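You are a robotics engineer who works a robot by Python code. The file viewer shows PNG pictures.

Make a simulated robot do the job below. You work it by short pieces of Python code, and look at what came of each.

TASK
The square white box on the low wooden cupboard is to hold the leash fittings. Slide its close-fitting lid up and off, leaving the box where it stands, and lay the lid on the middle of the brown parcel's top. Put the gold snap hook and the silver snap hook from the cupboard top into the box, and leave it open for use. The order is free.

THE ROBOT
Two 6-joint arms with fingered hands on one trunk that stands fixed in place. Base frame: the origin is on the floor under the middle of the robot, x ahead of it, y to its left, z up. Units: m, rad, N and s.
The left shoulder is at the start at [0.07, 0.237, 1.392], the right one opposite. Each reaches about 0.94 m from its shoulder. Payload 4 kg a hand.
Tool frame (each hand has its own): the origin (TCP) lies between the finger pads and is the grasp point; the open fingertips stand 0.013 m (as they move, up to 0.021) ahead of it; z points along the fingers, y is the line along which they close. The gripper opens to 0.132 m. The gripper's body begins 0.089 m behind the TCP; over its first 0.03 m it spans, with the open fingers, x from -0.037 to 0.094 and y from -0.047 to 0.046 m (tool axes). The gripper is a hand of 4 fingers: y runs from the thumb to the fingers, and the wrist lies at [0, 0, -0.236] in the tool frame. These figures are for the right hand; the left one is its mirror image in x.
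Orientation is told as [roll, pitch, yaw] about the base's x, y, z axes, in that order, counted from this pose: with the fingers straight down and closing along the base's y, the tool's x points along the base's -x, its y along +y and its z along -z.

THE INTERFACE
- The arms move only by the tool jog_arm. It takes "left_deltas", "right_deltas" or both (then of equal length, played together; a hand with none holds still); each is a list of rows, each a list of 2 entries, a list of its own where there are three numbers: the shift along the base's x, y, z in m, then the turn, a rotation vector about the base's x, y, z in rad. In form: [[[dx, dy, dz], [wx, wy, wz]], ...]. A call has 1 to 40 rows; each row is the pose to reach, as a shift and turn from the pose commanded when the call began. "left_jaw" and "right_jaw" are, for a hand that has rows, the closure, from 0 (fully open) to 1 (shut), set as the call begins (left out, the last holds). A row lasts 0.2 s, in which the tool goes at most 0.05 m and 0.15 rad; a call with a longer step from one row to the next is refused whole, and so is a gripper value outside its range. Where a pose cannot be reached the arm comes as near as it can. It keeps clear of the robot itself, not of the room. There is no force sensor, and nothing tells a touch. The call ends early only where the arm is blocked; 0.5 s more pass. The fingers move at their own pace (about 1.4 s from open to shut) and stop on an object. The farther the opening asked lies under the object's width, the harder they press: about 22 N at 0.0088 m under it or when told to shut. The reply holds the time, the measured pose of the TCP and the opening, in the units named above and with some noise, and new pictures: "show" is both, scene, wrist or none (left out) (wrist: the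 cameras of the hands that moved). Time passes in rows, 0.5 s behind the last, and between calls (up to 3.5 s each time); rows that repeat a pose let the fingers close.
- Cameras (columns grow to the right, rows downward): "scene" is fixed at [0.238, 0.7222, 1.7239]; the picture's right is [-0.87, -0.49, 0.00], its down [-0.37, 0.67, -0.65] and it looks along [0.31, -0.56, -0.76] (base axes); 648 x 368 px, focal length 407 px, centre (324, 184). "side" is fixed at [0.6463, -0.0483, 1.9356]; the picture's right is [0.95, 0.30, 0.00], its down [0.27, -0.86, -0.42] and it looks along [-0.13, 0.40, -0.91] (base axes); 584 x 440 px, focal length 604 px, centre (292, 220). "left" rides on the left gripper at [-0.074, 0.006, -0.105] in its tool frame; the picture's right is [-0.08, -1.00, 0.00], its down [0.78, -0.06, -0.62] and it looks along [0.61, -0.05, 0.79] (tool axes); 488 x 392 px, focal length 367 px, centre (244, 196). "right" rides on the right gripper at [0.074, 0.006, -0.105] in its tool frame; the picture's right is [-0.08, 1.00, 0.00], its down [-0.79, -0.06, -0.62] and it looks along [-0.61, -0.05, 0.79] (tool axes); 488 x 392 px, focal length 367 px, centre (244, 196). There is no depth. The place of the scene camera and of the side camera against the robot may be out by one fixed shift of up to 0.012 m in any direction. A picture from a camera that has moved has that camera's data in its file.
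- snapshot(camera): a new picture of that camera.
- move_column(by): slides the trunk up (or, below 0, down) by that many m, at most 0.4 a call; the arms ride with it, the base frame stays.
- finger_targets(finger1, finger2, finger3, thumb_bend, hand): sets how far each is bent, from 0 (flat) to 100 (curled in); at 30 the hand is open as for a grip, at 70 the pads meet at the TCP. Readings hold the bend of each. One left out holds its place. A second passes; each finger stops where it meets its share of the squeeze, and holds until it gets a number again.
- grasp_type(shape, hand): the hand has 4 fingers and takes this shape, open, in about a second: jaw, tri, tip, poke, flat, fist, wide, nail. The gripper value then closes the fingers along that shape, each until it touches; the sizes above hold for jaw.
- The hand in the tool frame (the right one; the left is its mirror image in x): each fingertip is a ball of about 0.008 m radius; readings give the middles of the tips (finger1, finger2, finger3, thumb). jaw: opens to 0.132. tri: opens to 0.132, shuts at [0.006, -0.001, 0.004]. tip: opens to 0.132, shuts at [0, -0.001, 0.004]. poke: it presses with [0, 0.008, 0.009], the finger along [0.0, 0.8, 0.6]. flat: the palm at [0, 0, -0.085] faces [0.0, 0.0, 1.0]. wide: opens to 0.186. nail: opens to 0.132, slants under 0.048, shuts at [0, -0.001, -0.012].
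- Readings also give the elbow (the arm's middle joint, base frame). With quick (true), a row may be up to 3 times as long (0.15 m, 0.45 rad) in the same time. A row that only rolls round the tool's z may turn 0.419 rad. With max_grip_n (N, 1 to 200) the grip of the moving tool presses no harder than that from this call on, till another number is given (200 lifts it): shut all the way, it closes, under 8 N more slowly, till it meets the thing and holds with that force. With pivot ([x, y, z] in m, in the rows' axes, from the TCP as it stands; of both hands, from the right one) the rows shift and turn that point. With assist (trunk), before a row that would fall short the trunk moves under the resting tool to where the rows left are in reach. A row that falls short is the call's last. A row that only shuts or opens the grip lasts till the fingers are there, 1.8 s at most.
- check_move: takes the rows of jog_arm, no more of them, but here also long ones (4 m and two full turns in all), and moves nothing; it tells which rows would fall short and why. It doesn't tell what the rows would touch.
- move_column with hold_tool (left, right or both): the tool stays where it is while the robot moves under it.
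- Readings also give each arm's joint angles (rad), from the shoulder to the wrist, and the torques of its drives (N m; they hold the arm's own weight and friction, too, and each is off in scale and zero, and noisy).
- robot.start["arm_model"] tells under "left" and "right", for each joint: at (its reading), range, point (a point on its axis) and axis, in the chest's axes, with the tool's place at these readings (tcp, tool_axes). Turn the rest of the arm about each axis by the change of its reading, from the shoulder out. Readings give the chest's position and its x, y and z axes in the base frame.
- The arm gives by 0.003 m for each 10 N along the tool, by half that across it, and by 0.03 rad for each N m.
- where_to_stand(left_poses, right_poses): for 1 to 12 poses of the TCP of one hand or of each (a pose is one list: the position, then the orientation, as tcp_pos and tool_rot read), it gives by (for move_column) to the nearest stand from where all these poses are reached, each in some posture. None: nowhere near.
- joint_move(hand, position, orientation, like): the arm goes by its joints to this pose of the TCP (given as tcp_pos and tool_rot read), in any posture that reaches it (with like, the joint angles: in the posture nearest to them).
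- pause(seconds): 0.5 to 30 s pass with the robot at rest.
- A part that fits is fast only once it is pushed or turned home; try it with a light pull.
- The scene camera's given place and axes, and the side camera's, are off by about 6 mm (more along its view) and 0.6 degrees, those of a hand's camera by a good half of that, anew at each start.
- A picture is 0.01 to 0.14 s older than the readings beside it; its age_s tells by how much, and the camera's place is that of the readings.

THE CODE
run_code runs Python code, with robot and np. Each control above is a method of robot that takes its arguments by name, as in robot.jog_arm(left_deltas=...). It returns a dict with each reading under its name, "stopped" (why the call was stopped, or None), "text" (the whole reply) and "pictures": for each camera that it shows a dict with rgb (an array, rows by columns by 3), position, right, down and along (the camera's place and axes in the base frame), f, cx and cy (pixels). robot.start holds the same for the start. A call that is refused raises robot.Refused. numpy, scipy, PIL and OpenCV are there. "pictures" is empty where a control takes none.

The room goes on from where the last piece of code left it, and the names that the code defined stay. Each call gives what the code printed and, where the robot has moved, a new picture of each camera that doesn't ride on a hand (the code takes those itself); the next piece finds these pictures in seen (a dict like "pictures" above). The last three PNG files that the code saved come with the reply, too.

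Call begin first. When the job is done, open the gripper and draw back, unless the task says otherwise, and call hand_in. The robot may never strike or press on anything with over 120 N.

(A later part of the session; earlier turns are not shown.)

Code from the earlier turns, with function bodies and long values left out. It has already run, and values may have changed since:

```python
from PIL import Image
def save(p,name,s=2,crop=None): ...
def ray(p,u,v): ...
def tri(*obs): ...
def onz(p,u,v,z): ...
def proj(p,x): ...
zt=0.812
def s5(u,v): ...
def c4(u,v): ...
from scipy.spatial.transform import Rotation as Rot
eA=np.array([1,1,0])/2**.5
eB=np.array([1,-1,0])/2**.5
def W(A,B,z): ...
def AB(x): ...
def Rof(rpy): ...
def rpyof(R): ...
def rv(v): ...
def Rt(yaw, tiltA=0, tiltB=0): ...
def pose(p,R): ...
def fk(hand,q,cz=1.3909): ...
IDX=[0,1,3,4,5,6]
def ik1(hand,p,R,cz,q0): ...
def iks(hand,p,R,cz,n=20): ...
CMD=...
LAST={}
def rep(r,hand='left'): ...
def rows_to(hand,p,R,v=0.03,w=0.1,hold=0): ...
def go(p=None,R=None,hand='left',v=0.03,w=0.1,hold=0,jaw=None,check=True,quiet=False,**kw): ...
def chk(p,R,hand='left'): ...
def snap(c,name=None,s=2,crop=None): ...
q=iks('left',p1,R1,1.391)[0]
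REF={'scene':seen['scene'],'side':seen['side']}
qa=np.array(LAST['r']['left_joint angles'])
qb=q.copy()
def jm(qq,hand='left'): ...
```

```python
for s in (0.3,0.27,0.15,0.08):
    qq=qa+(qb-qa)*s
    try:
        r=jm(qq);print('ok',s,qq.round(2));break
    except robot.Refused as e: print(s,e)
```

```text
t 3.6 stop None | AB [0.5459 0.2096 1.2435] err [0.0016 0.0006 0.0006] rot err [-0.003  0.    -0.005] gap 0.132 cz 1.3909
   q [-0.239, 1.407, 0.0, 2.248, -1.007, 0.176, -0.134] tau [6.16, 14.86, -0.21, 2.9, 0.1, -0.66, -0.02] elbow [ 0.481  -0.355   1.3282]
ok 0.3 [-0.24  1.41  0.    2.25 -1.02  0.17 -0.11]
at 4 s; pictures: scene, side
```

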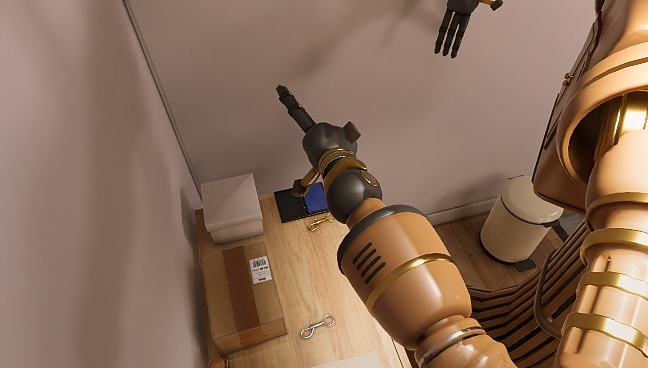

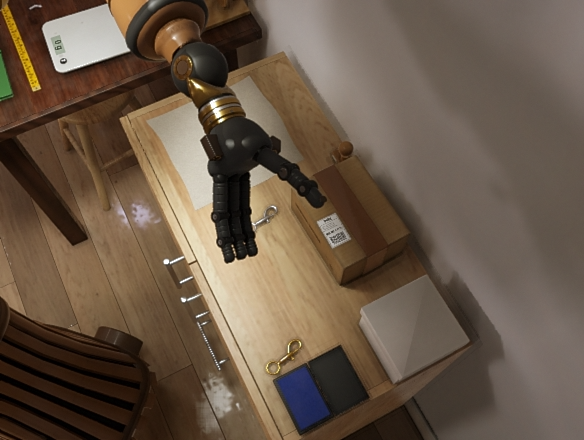

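```python
REF['scene2']=seen['scene']
for s in (0.5,0.7,0.85,1.0):
    qq=qa+(qb-qa)*s
    try:
        r=jm(qq);print('ok',s,qq.round(2))
        if r['stopped'] or np.abs(np.array(r['left_joint angles'])-qq).max()>0.3: print('unexpected',r['text']);break
    except robot.Refused as e: print(s,e)
save(REF['scene2'],'scene.png',7,(185,160,345,290))
L1=snap('left','left.png')
```

```text
t 9.6 stop None | AB [0.6537 0.1838 1.3301] err [0.0008 0.001  0.0004] rot err [-0.002 -0.001 -0.004] gap 0.132 cz 1.3926
   q [-0.667, 2.107, 0.0, 2.265, 2.183, 1.285, -1.777] tau [8.85, 10.83, -0.14, 0.04, -0.41, 1.12, 0.04] elbow [ 0.5297 -0.2394  1.5166]
ok 0.5 [-0.14  1.04  0.    2.27 -0.71 -0.4   0.39]
unexpected time_s: 9.6
left_tcp_pos: [0.5922, 0.3323, 1.3301]
left_tool_rot: [2.351, 1.169, -1.031]
left_finger_gap: 0.132
left_shape: jaw
left_bend: [30.0, 30.0, 30.0, 30.0]
left_fingertips: [[-0.0233, 0.0745, 0.0047], [-0.0002, 0.0737, 0.0049], [0.0227, 0.0737, 0.0054], [-0.0003, -0.0756, 0.0032]]
left_joint angles: [-0.667, 2.107, 0.0, 2.265, 2.183, 1.285, -1.777]
left_joint torques: [8.85, 10.83, -0.14, 0.04, -0.41, 1.12, 0.04]
left_elbow: [0.2053, 0.5438, 1.5166]
right_tcp_pos: [0.4346, -0.3696, 1.1117]
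right_tool_rot: [0.0, 0.001, -0.002]
right_finger_gap: 0.1322
right_shape: jaw
right_bend: [30.0, 30.0, 30.0, 30.0]
right_fingertips: [[0.0234, 0.0746, 0.0054], [-0.0003, 0.0739, 0.0042], [-0.0229, 0.0746, 0.0048], [-0.0007, -0.0752, 0.0045]]
right_joint angles: [-0.541, 2.414, 0.0, 2.142, -1.143, 0.677, 2.182]
right_joint torques: [9.98, 6.77, -0.58, -3.56, 0.07, 0.01, 0.0]
right_elbow: [0.2325, -0.4754, 1.607]
trunk travel left (down, up): [-0.875, 0.065]
chest position: [0.0005, -0.0001, 1.3926]
chest axes: [[1.0, -0.0001, -0.0002], [0.0001, 1.0, -0.0001], [0.0002, 0.0001, 1.0]]
at 10 s; pictures: scene, side, scene.png, left.png
```

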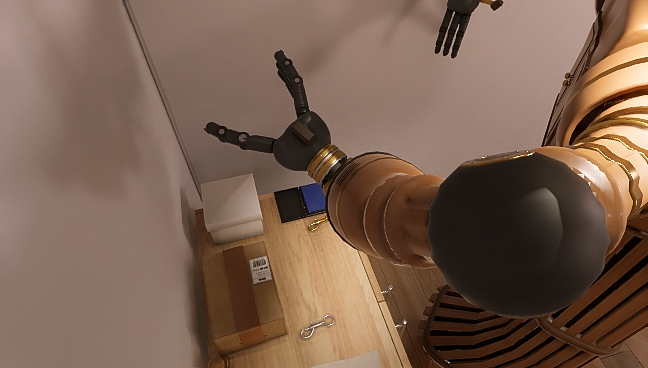

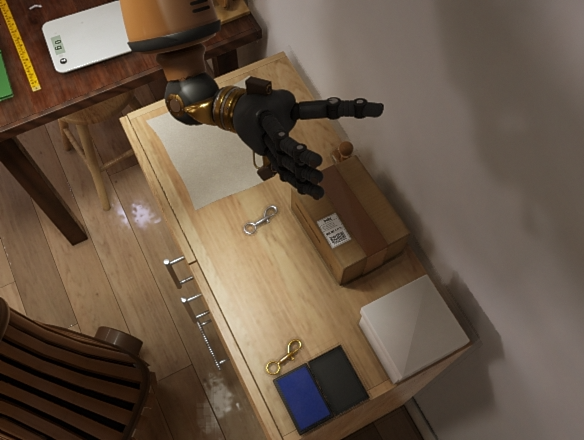

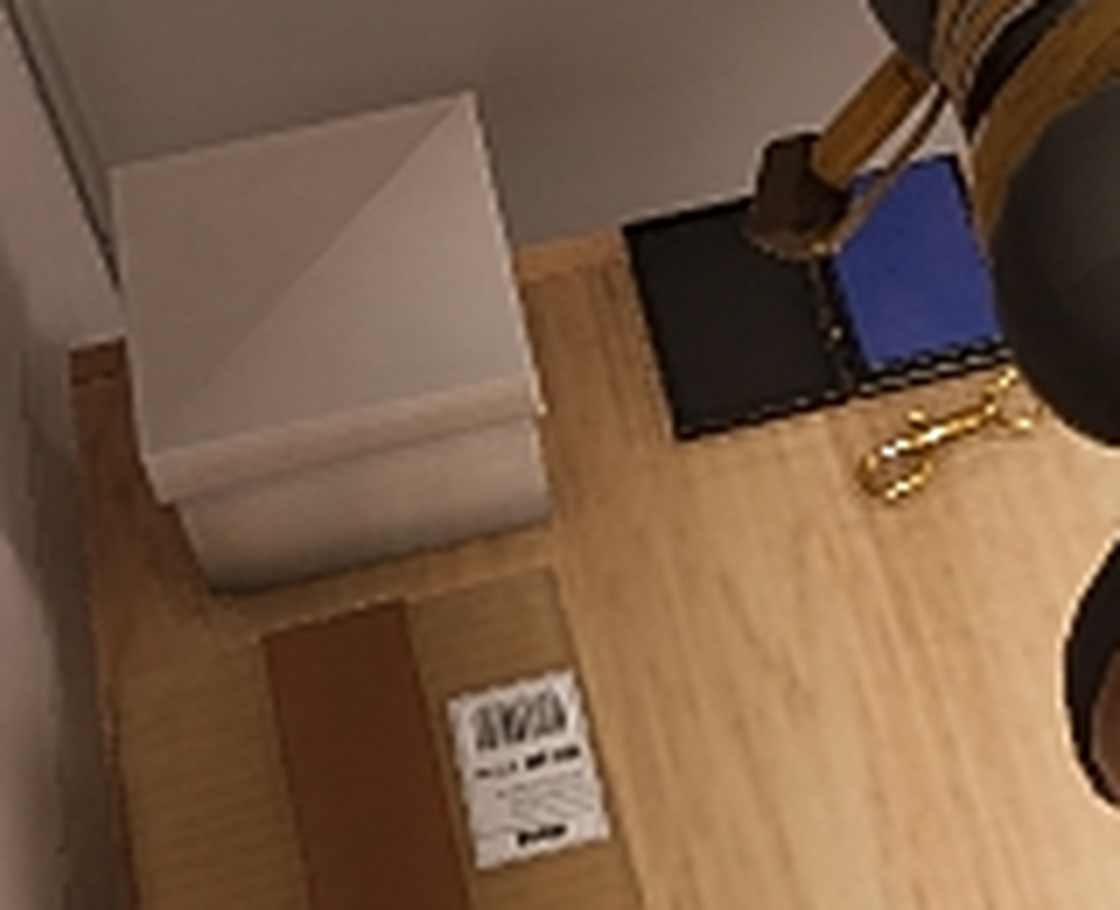

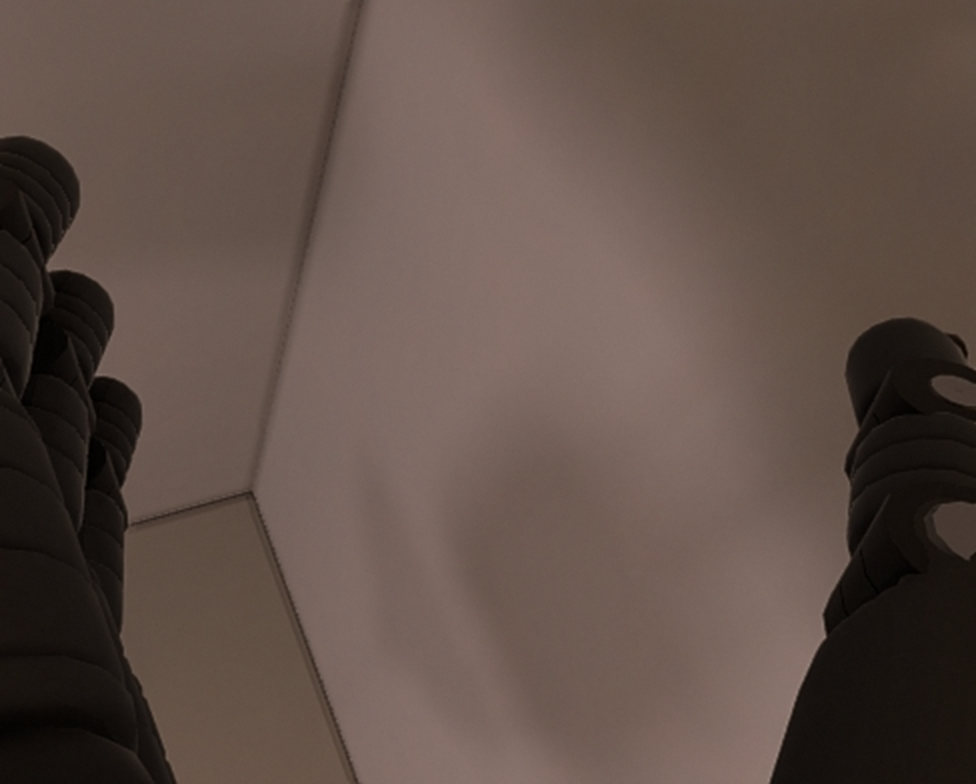

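```python
qc=np.array(LAST['r']['left_joint angles'])
def pathinfo(qa,qb,hand='left',cz=1.391,n=21):
    tr=np.array([fk(hand,qa+(qb-qa)*s,cz)[0] for s in np.linspace(0,1,n)])
    a,b=tr[0],tr[-1];u=(b-a);t=np.clip((tr-a)@u/(u@u+1e-12),0,1)
    dev=np.linalg.norm(tr-(a+t[:,None]*u),axis=1).max()
    return dev,min(a[2],b[2])-tr[:,2].min(),(tr@eA).max(),AB(b)
rng=np.random.default_rng(1);res=[]
for k in range(1500):
    qq=np.array([rng.uniform(-.4,.5),rng.uniform(-.1,.45),0,rng.uniform(1.6,2.3),rng.uniform(-.25,.25),rng.uniform(-1.6,-.4),rng.uniform(-1.5,1.6)])
    d,sink,Am,b=pathinfo(qc,qq,n=11)
    if Am<0.70 and b[2]>1.08 and sink<0.03: res.append((d,sink,Am,b,qq))
res.sort(key=lambda x:x[0])
for x in res[:10]: print(np.round(x[:3],3),x[3],x[4].round(2))
print(pathinfo(qc,qa+(qb-qa)*.3))
```

```text
[0.027 0.    0.665] [0.655  0.3481 1.2206] [ 0.29  0.05  0.    2.    0.21 -0.89  1.19]
[0.028 0.    0.693] [0.6871 0.3153 1.1674] [ 0.25  0.13  0.    1.96  0.12 -0.89 -0.81]
[0.028 0.    0.69 ] [0.6753 0.2912 1.1229] [ 0.29  0.15  0.    1.97  0.14 -1.25  0.23]
[0.029 0.    0.687] [0.6815 0.3404 1.2243] [ 0.25  0.06  0.    1.93  0.12 -0.6  -0.73]
[0.03  0.    0.695] [0.6934 0.3207 1.2168] [ 0.27  0.05  0.    1.97 -0.06 -0.78  1.42]
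[0.031 0.    0.653] [0.6307 0.3518 1.2624] [ 0.22 -0.04  0.    2.04  0.22 -0.62  0.94]
[0.032 0.    0.653] [0.6352 0.3459 1.2496] [ 0.19 -0.02  0.    2.02  0.22 -0.54 -0.07]
[0.032 0.002 0.666] [0.6417 0.3587 1.2464] [ 0.42 -0.1   0.    2.04 -0.01 -1.23  0.76]
[0.033 0.    0.68 ] [0.6616 0.3707 1.2462] [ 0.39  0.04  0.    1.95  0.24 -0.97  1.07]
[0.033 0.    0.697] [0.6847 0.3244 1.211 ] [ 0.34 -0.08  0.    1.98 -0.24 -1.03 -1.25]
(np.float64(0.12999691463872534), np.float64(0.022295875648616903), np.float64(0.6525294083910866), array([0.5443, 0.209 , 1.2429]))
at 10 s; pictures: none, as the robot has not moved
```

```python
qq=res[0][4]
print(iks('left',*fk('left',qq)[:2],1.391,30))
r=jm(qq)
L1=snap('left','left.png')
```

```text
[array([ 0.287 ,  0.0545,  0.    ,  2.0041,  0.2109, -0.8879,  1.1937])]
Traceback (most recent call last):
  File "code16", line 4, in <module>
    r=jm(qq)
  File "code11", line 5, in jm
    r=robot.joint_move(hand=hand,position=list(map(float,p)),orientation=list(map(float,rpyof(R))),like=list(map(float,qq)))
Refused: it found no way there; nothing moved
at 10 s; pictures: scene, side
```

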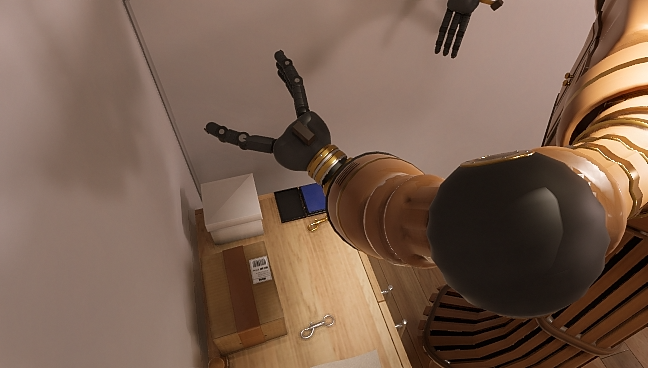

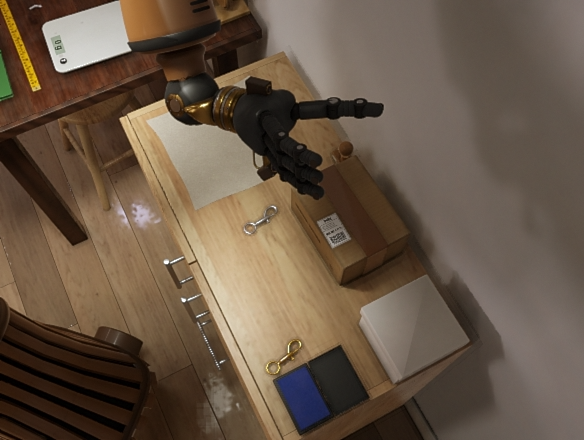

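```python
rng=np.random.default_rng(2);res=[]
for k in range(1500):
    qq=np.array([rng.uniform(-.4,.3),rng.uniform(.1,.5),0,rng.uniform(1.6,2.2),rng.uniform(-.25,.25),rng.uniform(.25,.5),rng.uniform(-1.0,1.0)])
    d,sink,Am,b=pathinfo(qc,qq,n=11)
    if Am<0.70 and b[2]>1.08 and sink<0.03: res.append((d,sink,Am,b,qq))
res.sort(key=lambda x:x[0])
for x in res[:4]:
    print(np.round(x[:3],3),x[3],x[4].round(2))
    try:
        r=jm(x[4]);break
    except robot.Refused as e: print(e)
```

```text
[0.051 0.    0.653] [0.5176 0.1704 1.535 ] [0.27 0.43 0.   2.18 0.17 0.48 0.43]
it found no way there; nothing moved
[0.052 0.    0.653] [0.5201 0.1862 1.5323] [ 0.28  0.45  0.    2.19  0.08  0.4  -0.34]
it found no way there; nothing moved
[0.053 0.    0.653] [0.5481 0.1835 1.5195] [ 0.26  0.47  0.    2.15  0.23  0.42 -0.47]
it found no way there; nothing moved
[0.054 0.    0.657] [0.657  0.2126 1.2095] [-0.1   0.5   0.    1.89  0.12  0.28  0.8 ]
it found no way there; nothing moved
at 10 s; pictures: scene, side
```

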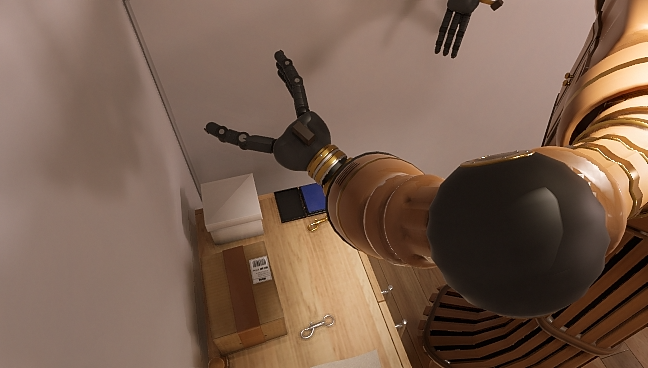

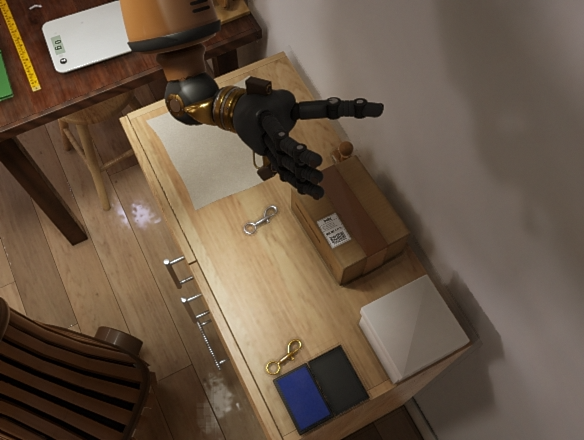

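```python
q3=qa+(qb-qa)*.3
r=jm(q3)
def rows_q(qs,hand='left'):
    cz=LAST['r']['chest position'][2];p0,Rc=CMD[hand];rows=[]
    for qq in qs:
        p,R,_=fk(hand,qq,cz);R=Rot.from_matrix(R).as_matrix()
        rows.append([list(map(float,p-p0)),list(map(float,Rot.from_matrix(R@Rc.T).as_rotvec()))])
    return rows,p,R
qn=np.array(r['left_joint angles'])
if np.abs(qn-q3).max()<0.2:
    rows,pe,Re=rows_q([qa+(qb-qa)*s for s in np.linspace(.3,1,36)[1:]])
    print(robot.check_move(left_deltas=rows)['text'])
```

```text
t 15.4 stop None | AB [0.5454 0.2098 1.2441] err [ 0.0011  0.0008 -0.0004] rot err [-0.     0.004  0.001] gap 0.132 cz 1.3929
   q [-0.244, 1.428, 0.0, 2.25, -0.995, 0.161, -0.133] tau [5.69, 14.95, -0.03, 2.69, 0.1, -0.8, -0.01] elbow [ 0.4792 -0.3573  1.3371]
left hand would fall short: row 25, 26, 27, 28, 29, 30, 31, 32, 33, 34, 35 (row 25: joint 4 at its end (1 is at the shoulder); short by 0.011 m and 3.787 rad; another posture of the arm reaches the last pose; with assist the robot looks for a place from which the rows are in reach)
left fingertips at the last pose, as now bent (base frame): [[0.542, 0.324, 1.091], [0.523, 0.324, 1.078], [0.504, 0.324, 1.065], [0.522, 0.174, 1.079]]
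at 15 s; pictures: scene, side
```

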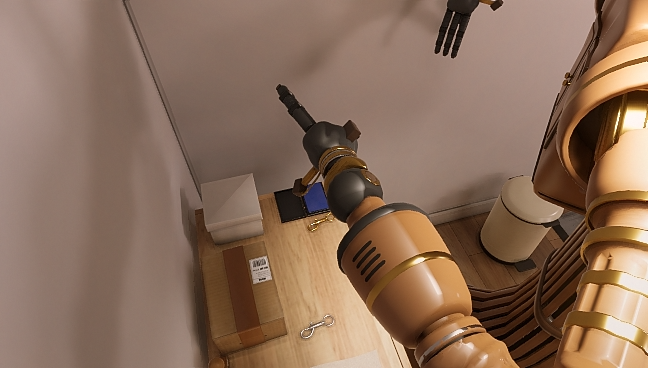

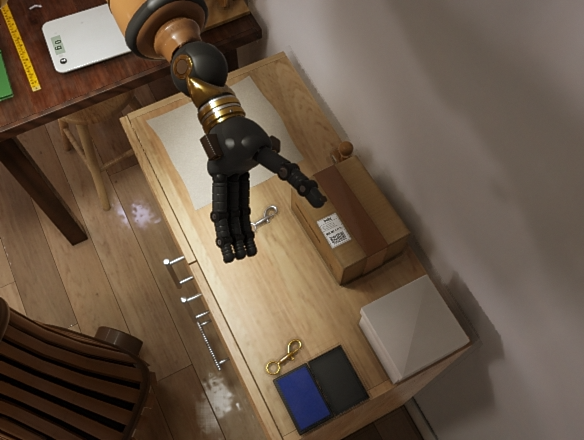

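```python
qn=np.array(LAST['r']['left_joint angles'])
qm1=np.array([-0.3,1.0,0,2.2,-0.7,0.45,0.2]);qm2=np.array([-0.3,0.3,0,2.1,-0.1,0.45,1.2])
print(pathinfo(qn,qm1),pathinfo(qm1,qm2))
qs=[qn+(qm1-qn)*s for s in np.linspace(0,1,13)[1:]]+[qm1+(qm2-qm1)*s for s in np.linspace(0,1,21)[1:]]
rows,pe,Re=rows_q(qs)
print(robot.check_move(left_deltas=rows)['text'])
```

```text
(np.float64(0.009109431007993597), np.float64(0.0), np.float64(0.5448165263658631), array([0.4818, 0.205 , 1.2078])) (np.float64(0.013098775918840021), np.float64(0.0), np.float64(0.5293230019545241), array([0.5293, 0.2014, 1.2327]))
every row is in reach
left fingertips at the last pose, as now bent (base frame): [[0.493, 0.274, 1.295], [0.508, 0.288, 1.283], [0.522, 0.301, 1.27], [0.533, 0.172, 1.19]]
at 15 s; pictures: scene, side
```

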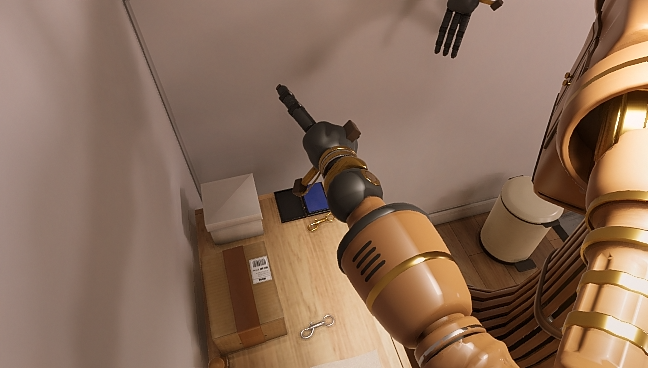

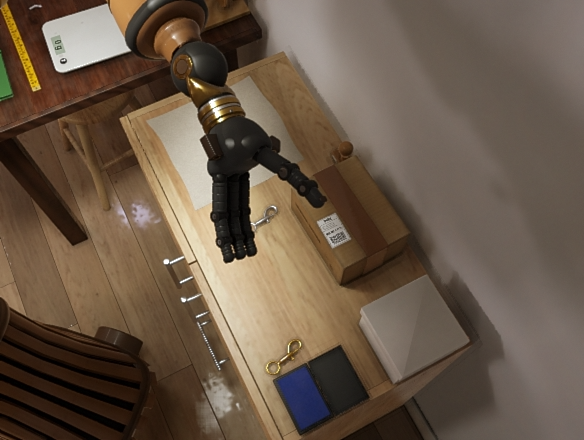

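```python
def goq(qs,hand='left'):
    rows,pe,Re=rows_q(qs,hand)
    r=robot.jog_arm(**{hand+'_deltas':rows});CMD[hand]=[pe,Re]
    if r['stopped']:
        print(r['text']);CMD[hand]=[np.array(r[hand+'_tcp_pos']),Rof(r[hand+'_tool_rot'])]
    rep(r,hand);return r
r=goq(qs[:12])
```

```text
t 18.3 stop None | AB [0.4827 0.2061 1.2095] err [ 0.0009  0.0011 -0.0002] rot err [-0.002  0.001 -0.001] gap 0.132 cz 1.3907
   q [-0.297, 1.004, 0.0, 2.201, -0.7, 0.45, 0.204] tau [4.86, 12.41, -0.07, 5.04, 0.38, -0.08, 0.04] elbow [ 0.4128 -0.3519  1.1958]
at 18 s; pictures: scene, side
```

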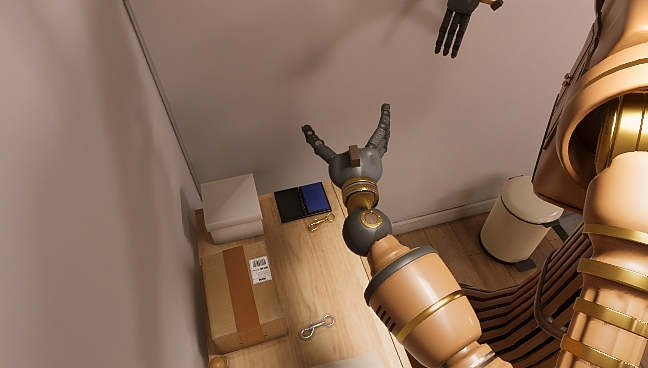

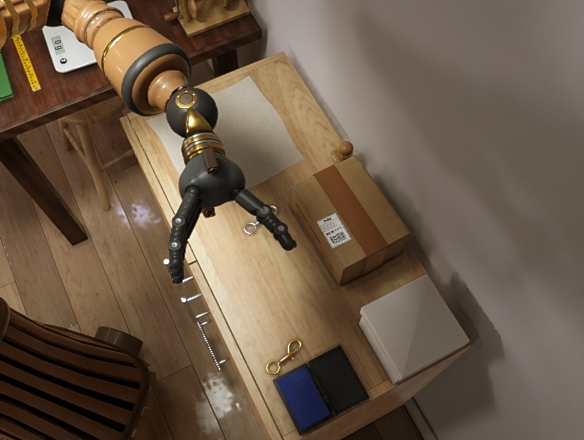

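```python
r=goq(qs[12:])
qn=np.array(r['left_joint angles'])
qe=np.array([-0.1,0.25,0,2.1,qn[4],-0.7,1.6])
print(pathinfo(qn,qe))
qs2=[qn+(qe-qn)*s for s in np.linspace(0,1,13)[1:]]
rows,pe,Re=rows_q(qs2)
print(robot.check_move(left_deltas=rows)['text'])
```

```text
t 22.6 stop None | AB [0.5314 0.2019 1.2322] err [ 0.0021  0.0004 -0.0002] rot err [-0.     0.006 -0.001] gap 0.132 cz 1.3907
   q [-0.302, 0.305, 0.0, 2.101, -0.096, 0.447, 1.201] tau [3.0, 4.45, -0.15, 8.16, 0.1, 0.77, -0.13] elbow [ 0.2396 -0.2445  1.0565]
(np.float64(0.02575096146020758), np.float64(0.0), np.float64(0.6579956299328306), array([0.658 , 0.215 , 1.0943]))
every row is in reach
left fingertips at the last pose, as now bent (base frame): [[0.627, 0.378, 1.136], [0.62, 0.384, 1.115], [0.614, 0.391, 1.094], [0.623, 0.241, 1.07]]
at 23 s; pictures: scene, side
```

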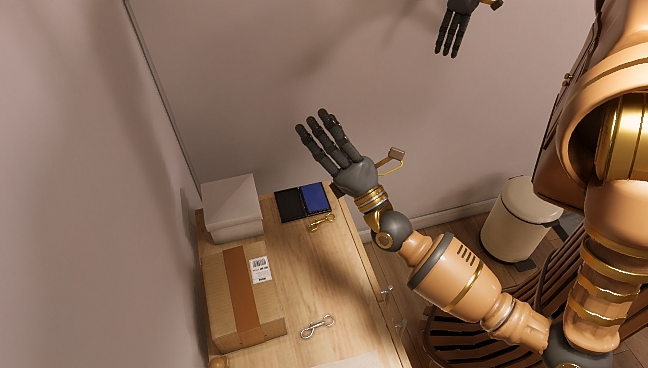

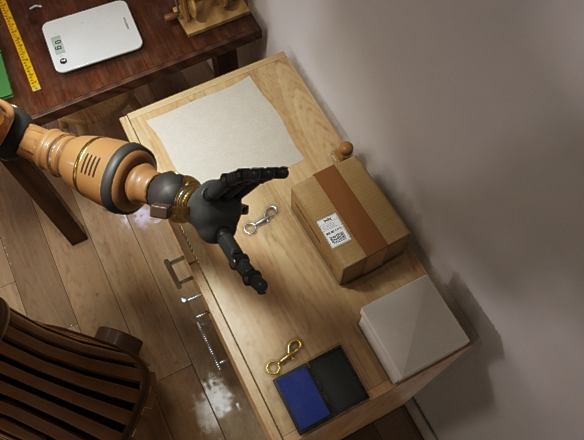

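```python
REF['scene3']=seen['scene']
r=goq(qs2)
L1=snap('left','left.png')
```

```text
t 25.5 stop None | AB [0.6571 0.2177 1.0932] err [-0.0009  0.0027 -0.0008] rot err [-0.006 -0.002  0.002] gap 0.132 cz 1.3907
   q [-0.098, 0.237, 0.0, 2.096, -0.105, -0.696, 1.597] tau [6.3, 3.86, -0.22, 7.93, -0.26, 1.02, -0.14] elbow [ 0.2762 -0.1796  1.0425]
at 25 s; pictures: scene, side, left.png
```

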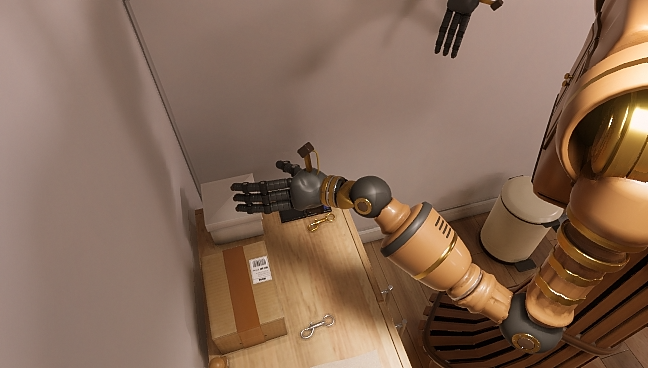

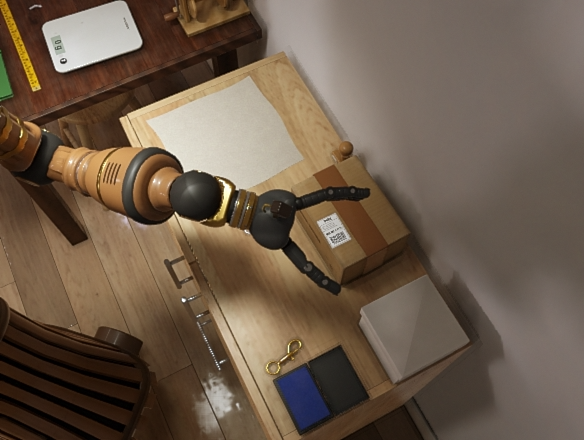

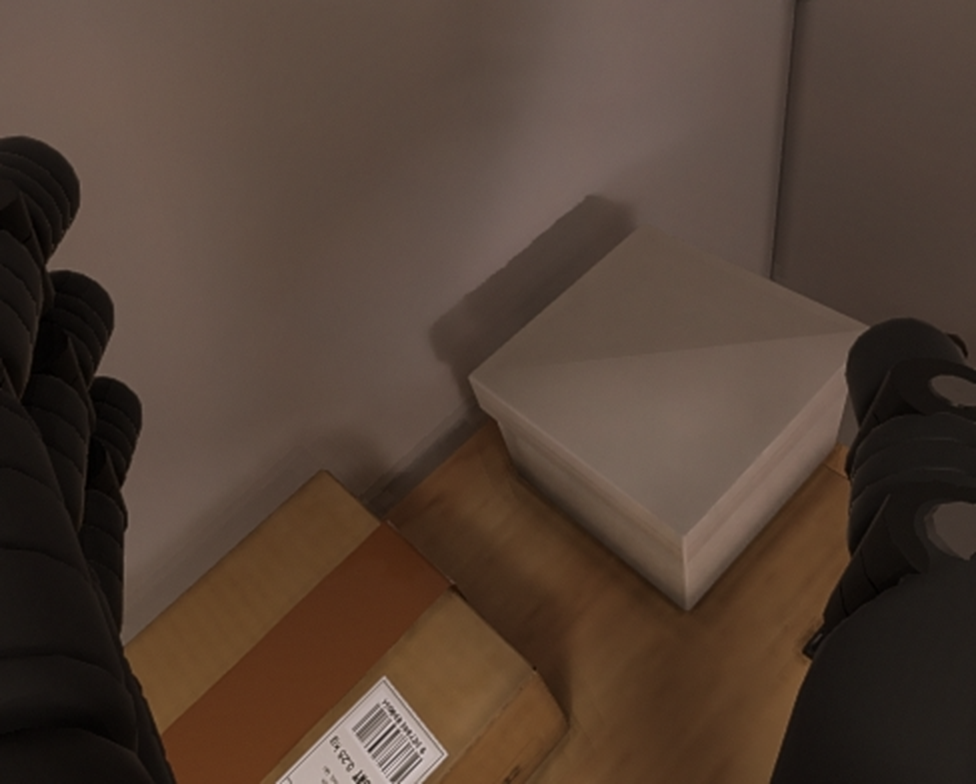

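```python
def sgo(p=None,R=None,hand='left',**kw):
    p=CMD[hand][0] if p is None else np.array(p,float);R=CMD[hand][1] if R is None else R
    t=robot.check_move(**{hand+'_deltas':rows_to(hand,p,R,kw.get('v',0.03),kw.get('w',0.1))})['text']
    if not t.startswith('every row'):
        raise RuntimeError(t)
    return go(p,R,hand,**kw)
def vsnap(name=None,s=2,crop=None,c='left'):
    robot.pause(seconds=0.5);return snap(c,name,s,crop)
sgo(W(0.64,0.30,1.02),Rt(35,60));L2=vsnap('l2.png')
sgo(W(0.73,0.28,1.05),Rt(35,45));L3=vsnap('l3.png')
```

```text
Traceback (most recent call last):
  File "code23", line 10, in <module>
    sgo(W(0.64,0.30,1.02),Rt(35,60));L2=vsnap('l2.png')
    ~~~^^^^^^^^^^^^^^^^^^^^^^^^^^^^^
  File "code23", line 6, in sgo
    raise RuntimeError(t)
RuntimeError: left hand would fall short: row 4, 5, 6, 7, 8 (row 4: the arm would meet the robot's body; short by 0.006 m and 0.035 rad; the last pose is in reach with the trunk moved by -0.5 m; with assist the robot looks for a place from which the rows are in reach)
left fingertips at the last pose, as now bent (base frame): [[0.632, 0.305, 1.048], [0.621, 0.299, 1.029], [0.61, 0.294, 1.009], [0.715, 0.185, 1.006]]
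at 25 s; pictures: scene, side
```

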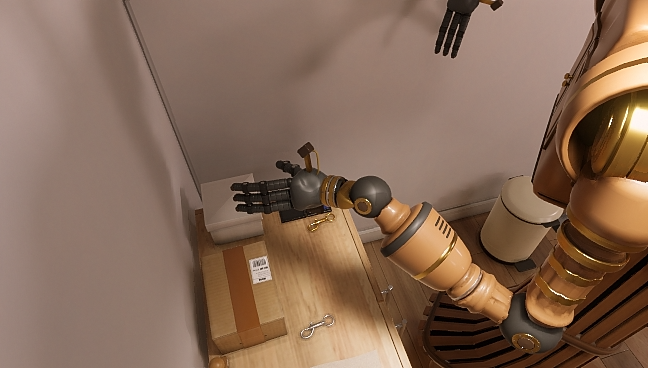

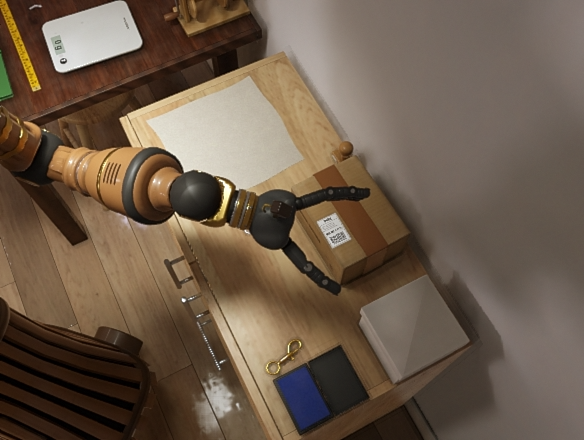

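```python
def Rf(tilt,yaw=0,head=0): return rv([0,0,np.radians(head)])@rv([0,-np.radians(tilt),0])@Rof([0,0,np.radians(yaw)])
sgo([0.66,0.27,0.99],Rf(75));L2=vsnap('l2.png')
sgo([0.76,0.27,1.04],Rf(45));L3=vsnap('l3.png')
```

```text
t 27.0 stop None | AB [0.658  0.276  0.9911] err [0.0004 0.0002 0.0011] rot err [ 0.001 -0.001  0.005] gap 0.132 cz 1.3907
   q [-0.035, 0.098, 0.0, 1.751, 0.044, -0.407, 1.627] tau [6.9, 2.29, -0.23, 8.72, 0.06, 1.07, -0.15] elbow [ 0.2577 -0.131   1.0346]
t 29.2 stop None | AB [0.7279 0.3466 1.0405] err [-0.0004  0.0001  0.0005] rot err [-0.002 -0.004 -0.005] gap 0.132 cz 1.3907
   q [0.497, 0.084, 0.0, 1.503, 0.091, -1.213, 1.562] tau [13.64, 2.0, -0.11, 8.0, -0.02, 0.99, -0.06] elbow [0.3782 0.0012 1.0922]
at 30 s; pictures: scene, side, l2.png, l3.png
```

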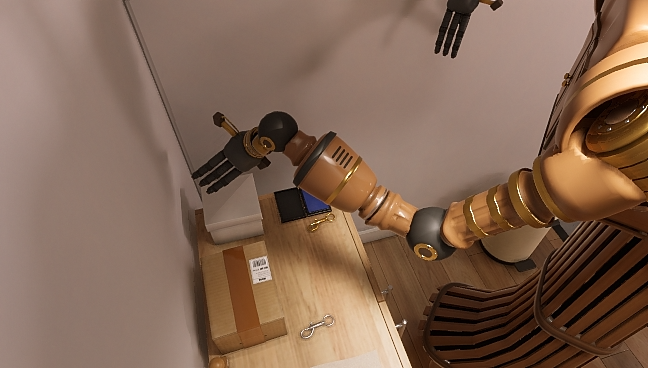

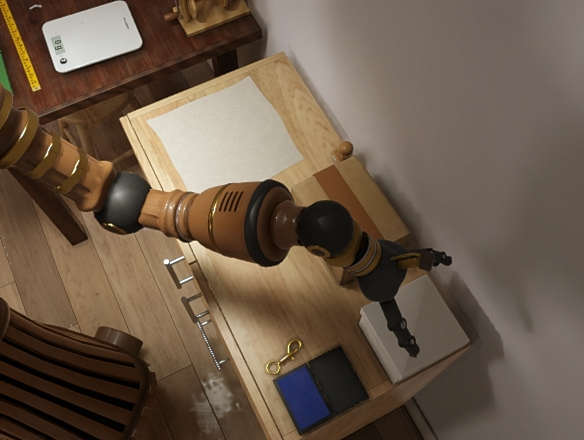

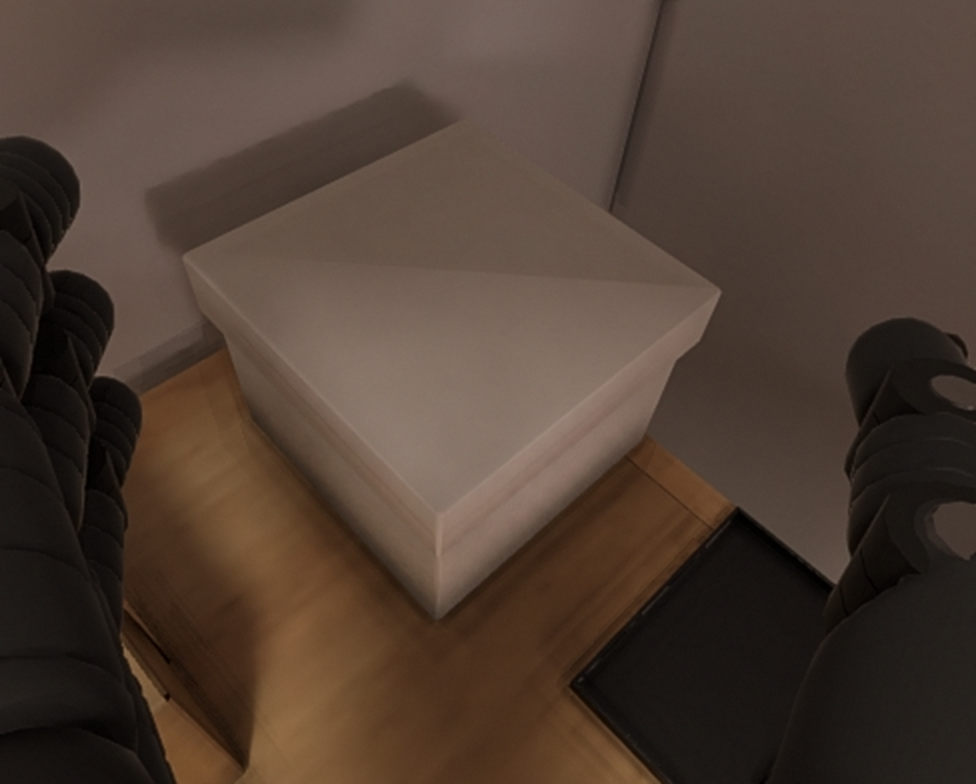

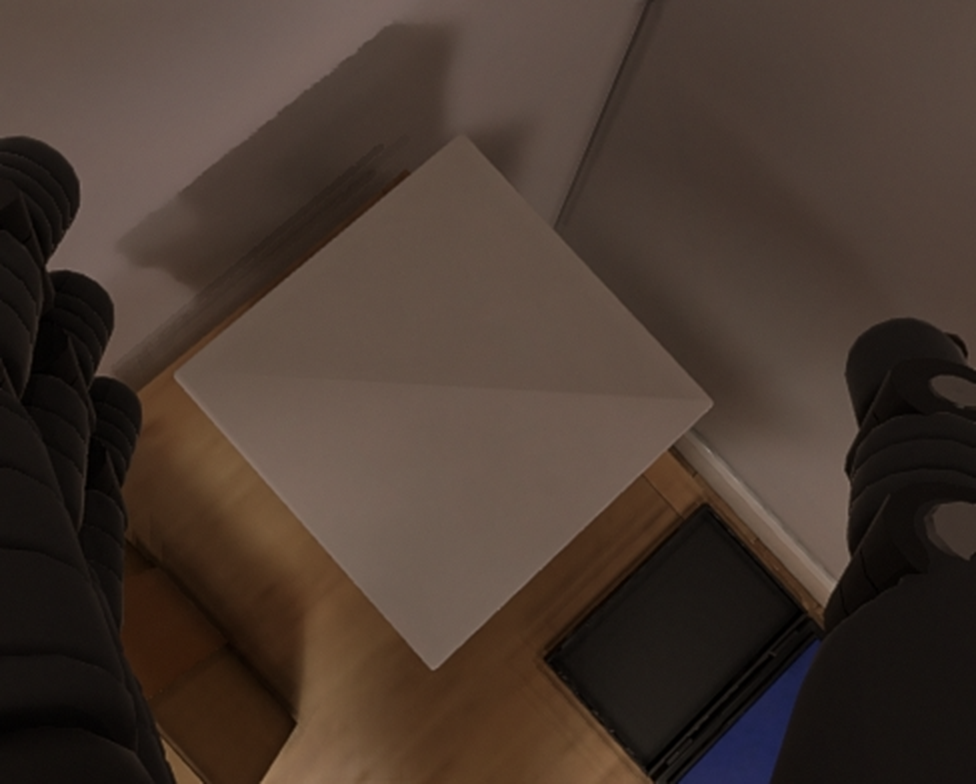

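```python
def T(*obs):
    x,e=tri(*[(p,u/2-0.25+0.25,v/2) for p,u,v in obs]);return AB(x),e
print('near',T((L1,684,538),(L2,440,515),(L3,434,671)))
print('left',T((L1,468,376),(L2,182,257),(L3,173,376)))
print('far',T((L1,645,225),(L2,463,120),(L3,463,134)))
print('right',T((L1,872,326),(L2,722,292),(L3,714,404)))
print('lid low left',T((L1,481,406),(L2,203,313)))
print('foot near',T((L1,688,610),(L2,437,619)))
print('foot left',T((L1,517,470),(L2,252,415)))
print('pad',T((L2,738,506),(L3,706,502)),T((L2,568,685),(L3,543,658)))
print('cup edge',T((L2,626,457),(L3,641,475)))
def onAB(p,u,v,A=None,B=None,s=2):
    o,d=ray(p,u/s,v/s);n,c=(eA,A) if A is not None else (eB,B)
    return AB(o+d*(c-o@n)/(d@n))
for uv in [(203,313),(438,553),(700,340)]: print(onAB(L2,*uv,A=.672),onAB(L2,*uv,B=.275))
print('parcel L1',AB(onz(L1,325/2,470/2,.9)),AB(onz(L1,536/2,668/2,.9)),AB(onz(L1,568/2,727/2,zt)))
```

```text
near (array([0.6707, 0.2812, 0.9019]), [0.0006, 0.0006, 0.0])
left (array([0.8091, 0.2805, 0.9009]), [0.0011, 0.0009, 0.0004])
far (array([0.8111, 0.4199, 0.8987]), [0.0016, 0.0018, 0.0002])
right (array([0.6722, 0.4197, 0.902 ]), [0.0019, 0.0016, 0.0005])
lid low left (array([0.8164, 0.284 , 0.8633]), [0.0013, 0.0013])
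foot near (array([0.6633, 0.2741, 0.8477]), [0.0001, 0.0001])
foot left (array([0.8093, 0.2874, 0.796 ]), [0.001, 0.001])
pad (array([0.623 , 0.4163, 0.8064]), [0.0002, 0.0002]) (array([0.6225, 0.306 , 0.8014]), [0.0005, 0.0005])
cup edge (array([0.6633, 0.392 , 0.825 ]), [0.0074, 0.0074])
[0.672  0.2369 1.0143] [0.7918 0.275  0.8886]
[0.672  0.2815 0.8741] [0.6652 0.275  0.8949]
[0.672  0.4209 0.8717] [0.6222 0.275  1.0248]
parcel L1 [0.8248 0.1962 0.9   ] [0.6783 0.2025 0.9   ] [0.6771 0.2011 0.812 ]
at 30 s; pictures: none, as the robot has not moved
```

```python
qn=np.array(LAST['r']['left_joint angles'])
for cz in (1.33,1.29,1.25,1.21):
  for tA,tB in ((10,0),(15,0),(20,0)):
    s=''
    for nm,p in (('box',W(.741,.35,.894)),('up',W(.741,.35,.95)),('parc',W(.752,.10,.95))):
        q,e=ik1('left',p,Rt(45,tA,tB),cz,[.8,.1,0,1.1,-.1,-1.6,2.2]);s+=f' {nm} {q[IDX].round(2)} {e:.3f}'
    print(cz,tA,s)
```

```text
1.33 10  box [ 1.19  0.02  0.18 -0.12 -1.24  2.37] 0.000 up [ 1.07  0.02  0.58 -0.11 -1.53  2.34] 0.000 parc [ 0.51  0.48  1.48  0.34 -1.86  2.27] 0.000
1.33 15  box [ 1.   -0.01  0.55 -0.19 -1.36  2.38] 0.000 up [ 0.99 -0.01  0.73 -0.19 -1.53  2.35] 0.000 parc [ 0.46  0.47  1.55  0.28 -1.82  2.28] 0.000
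1.33 20  box [ 0.91 -0.03  0.7  -0.27 -1.37  2.4 ] 0.000 up [ 0.92 -0.03  0.85 -0.27 -1.52  2.36] 0.000 parc [ 0.41  0.46  1.62  0.22 -1.77  2.3 ] 0.000
1.29 10  box [ 1.08  0.02  0.52 -0.11 -1.47  2.35] 0.000 up [ 1.08  0.02  0.67 -0.11 -1.63  2.33] 0.000 parc [ 0.56  0.5   1.52  0.36 -1.95  2.27] 0.000
1.29 15  box [ 0.98 -0.01  0.69 -0.19 -1.49  2.36] 0.000 up [ 1.01 -0.01  0.81 -0.19 -1.63  2.33] 0.000 parc [ 0.51  0.49  1.6   0.3  -1.91  2.29] 0.000
1.29 20  box [ 0.91 -0.03  0.81 -0.27 -1.48  2.37] 0.000 up [ 0.94 -0.03  0.92 -0.27 -1.61  2.33] 0.000 parc [ 0.46  0.49  1.66  0.24 -1.86  2.3 ] 0.000
1.25 10  box [ 1.08  0.02  0.64 -0.11 -1.59  2.33] 0.000 up [ 1.11  0.02  0.73 -0.11 -1.72  2.32] 0.000 parc [ 0.6   0.53  1.56  0.4  -2.01  2.29] 0.006
1.25 15  box [ 1.   -0.01  0.78 -0.19 -1.59  2.34] 0.000 up [ 1.04 -0.01  0.86 -0.19 -1.71  2.32] 0.000 parc [ 0.57  0.51  1.63  0.32 -2.    2.28] 0.000
1.25 20  box [ 0.93 -0.03  0.89 -0.27 -1.57  2.34] 0.000 up [ 0.98 -0.03  0.96 -0.27 -1.69  2.31] 0.000 parc [ 0.52  0.5   1.7   0.26 -1.95  2.29] 0.000
1.21 10  box [ 1.1   0.02  0.71 -0.11 -1.69  2.32] 0.000 up [ 1.16  0.02  0.76 -0.12 -1.79  2.31] 0.000 parc [ 0.61  0.59  1.62  0.49 -2.01  2.32] 0.022
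1.21 15  box [ 1.03 -0.01  0.84 -0.19 -1.68  2.32] 0.000 up [ 1.09 -0.01  0.89 -0.19 -1.79  2.3 ] 0.000 parc [ 0.59  0.56  1.67  0.4  -2.01  2.31] 0.014
1.21 20  box [ 0.96 -0.03  0.95 -0.27 -1.66  2.32] 0.000 up [ 1.03 -0.03  0.99 -0.27 -1.76  2.29] 0.000 parc [ 0.57  0.53  1.73  0.3  -2.01  2.29] 0.006
at 30 s; pictures: none, as the robot has not moved
```

```python
r=robot.move_column(by=-0.10,hold_tool='left');rep(r);CMD['right'][0]=np.array(r['right_tcp_pos'])
RL=Rt(45,12)
sgo(W(.735,.35,1.0),RL)
r=robot.grasp_type(shape='wide',hand='left');print(r['left_fingertips'],r['left_bend'],r['left_finger_gap'])
L4=vsnap('l4.png')
```

```text
t 31.9 stop None | AB [0.7277 0.3456 1.0403] err [-0.0006 -0.0009  0.0003] rot err [-0.001 -0.004 -0.004] gap 0.132 cz 1.2928
   q [0.621, 0.093, 0.0, 1.614, 0.096, -1.447, 1.573] tau [14.43, 1.72, -0.1, 7.04, 0.0, 0.98, -0.12] elbow [0.4075 0.0238 1.0198]
t 34.4 stop None | AB [0.7353 0.3504 1.    ] err [0.0003 0.0004 0.    ] rot err [-0.001  0.001  0.003] gap 0.132 cz 1.2928
   q [1.072, 0.002, 0.0, 0.836, -0.148, -1.758, 2.318] tau [18.76, 0.38, -0.16, 7.73, -0.04, 0.22, -0.12] elbow [0.4509 0.1148 1.1494]
[[-0.0238, 0.1004, -0.0119], [-0.0002, 0.101, -0.0122], [0.023, 0.101, -0.0118], [0.0, -0.1015, -0.015]] [3.0, 3.0, 3.0, 0.0] 0.1845
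at 36 s; pictures: scene, side, l4.png
```

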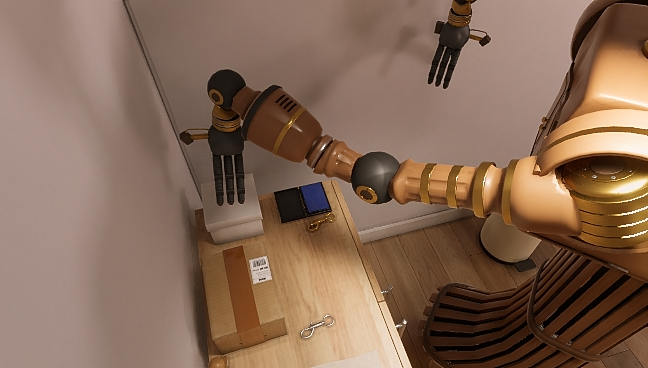

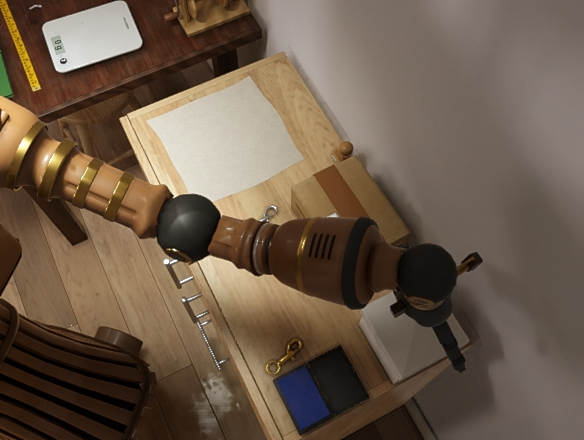

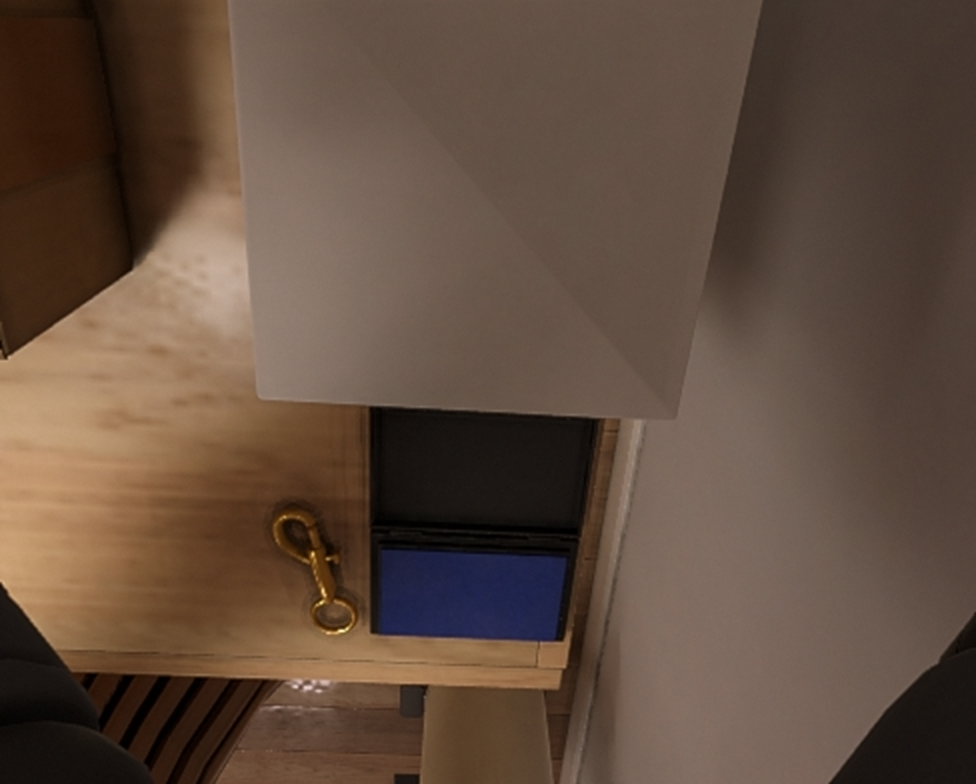

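```python
print('near',T((L1,684,538),(L2,440,515),(L3,434,671),(L4,257,399)),AB(onz(L4,257/2,399/2,.901)))
print('right',T((L2,722,292),(L3,714,404),(L4,678,418)),AB(onz(L4,678/2,418/2,.901)))
print(AB(onz(L4,229/2,0,.901)),AB(onz(L4,762/2,0,.901)))
print('pad',T((L2,568,685),(L3,543,658)),AB(onz(L4,371/2,410/2,.81)),AB(onz(L4,371/2,634/2,.81)))
from PIL import ImageDraw
r=robot.jog_arm(left_deltas=[[[0,0,0],[0,0,0]]]*5,left_jaw=0.5)
print(r['left_fingertips'],r['left_finger_gap'])
def overlay(p,r,name,s=2,extra=[],crop=None,gain=1.8):
    im=Image.fromarray(np.clip(np.asarray(p['rgb']).astype(float)*gain,0,255).astype(np.uint8));im=im.resize((im.width*s,im.height*s),Image.LANCZOS)
    d=ImageDraw.Draw(im);Rm=Rof(r['left_tool_rot']);t=np.array(r['left_tcp_pos'])
    for f in r['left_fingertips']:
        x=t+Rm@np.array(f);u,v=proj(p,x)*s;rad=0.008*p['f']/((x-p['position'])@p['along'])*s
        d.ellipse([u-rad,v-rad,u+rad,v+rad],outline=(0,255,0))
    for x in extra:
        u,v=proj(p,x)*s;d.line([u-6,v,u+6,v],fill=(255,0,0));d.line([u,v-6,u,v+6],fill=(255,0,0))
    if crop: im=im.crop([c*s for c in crop])
    im.save(name)
r=robot.pause(seconds=0.5);L5=snap('left');overlay(L5,r,'l5.png',gain=2.5)
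```

```text
near (array([0.6712, 0.2814, 0.9004]), [0.0009, 0.0004, 0.0009, 0.001]) [0.6727 0.2815 0.901 ]
right (array([0.6721, 0.4221, 0.8975]), [0.0005, 0.0014, 0.0011]) [0.6748 0.4215 0.901 ]
[0.7887 0.2814 0.901 ] [0.7992 0.4201 0.901 ]
pad (array([0.6225, 0.306 , 0.8014]), [0.0005, 0.0005]) [0.6228 0.3077 0.81  ] [0.4825 0.3084 0.81  ]
[[-0.0225, 0.0542, 0.0048], [-0.0002, 0.0535, 0.0051], [0.0225, 0.0544, 0.0053], [0.0002, -0.0561, 0.0025]] 0.091
at 39 s; pictures: scene, side, l5.png
```

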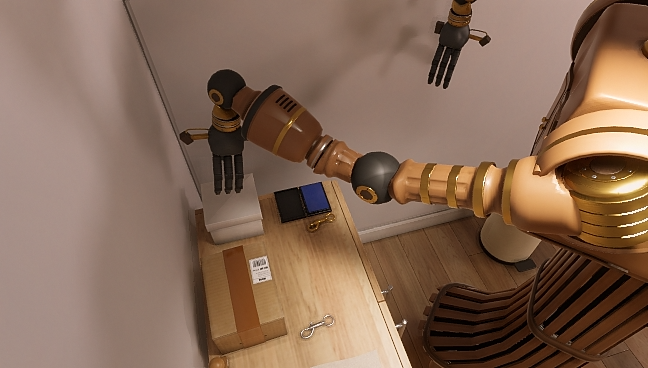

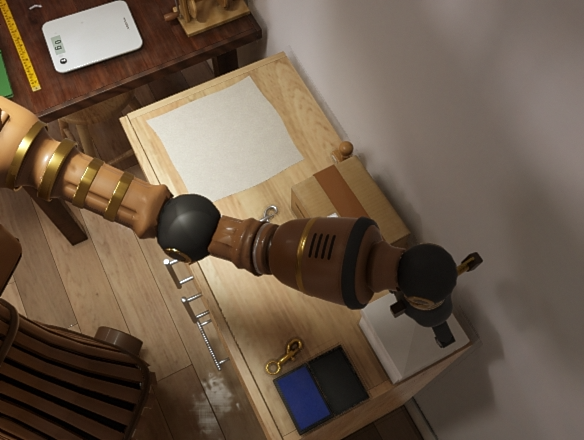

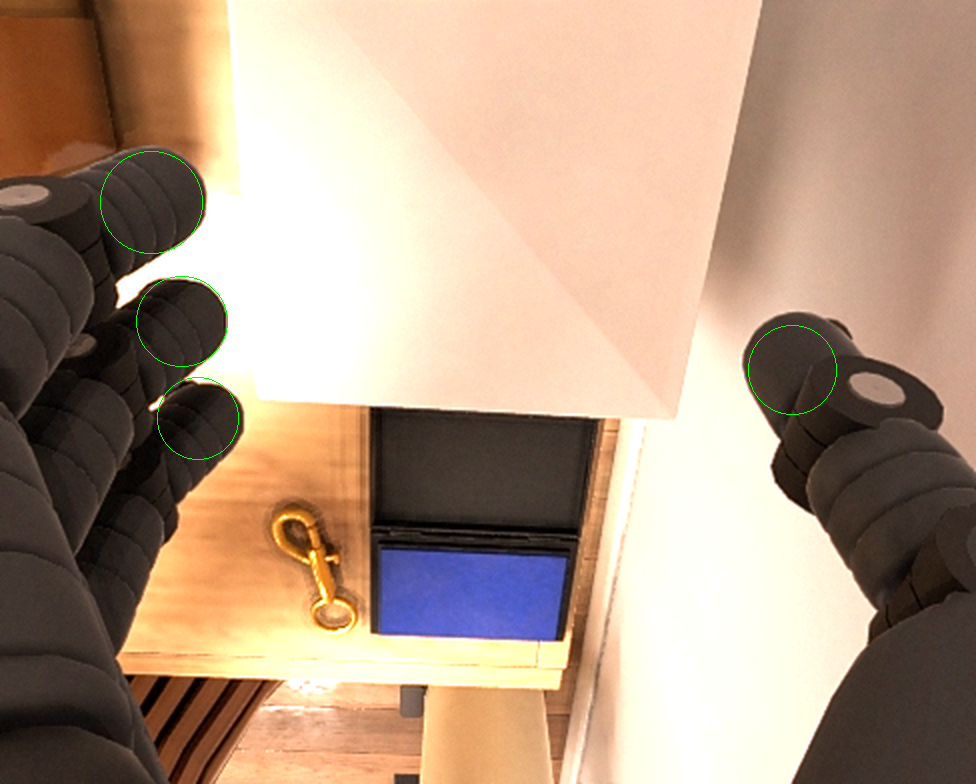

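```python
r=sgo(W(.740,.3505,0.945),RL,jaw=0.11,v=0.015,hold=2);print(r['left_fingertips'])
r=robot.pause(seconds=0.5);L6=snap('left')
lid=[W(a,b,.9) for a in(.6715,.8105) for b in(.2813,.4207)]
overlay(L6,r,'l6.png',extra=lid,gain=1.5)
print(AB(onz(L6,100/2,200/2,.9)))
```

```text
t 40.8 stop None | AB [0.7408 0.3507 0.9449] err [ 0.0008  0.0002 -0.0001] rot err [-0.001 -0.     0.   ] gap 0.1661 cz 1.2928
   q [1.045, 0.007, 0.0, 0.723, -0.141, -1.618, 2.334] tau [18.57, 0.63, -0.24, 8.01, -0.17, 0.08, -0.11] elbow [0.4518 0.1096 1.1379]
[[-0.0234, 0.0901, -0.005], [0.0, 0.0899, -0.0055], [0.0232, 0.09, -0.0056], [0.0004, -0.0918, -0.007]]
[0.7529 0.2673 0.9   ]
at 41 s; pictures: scene, side, l6.png
```

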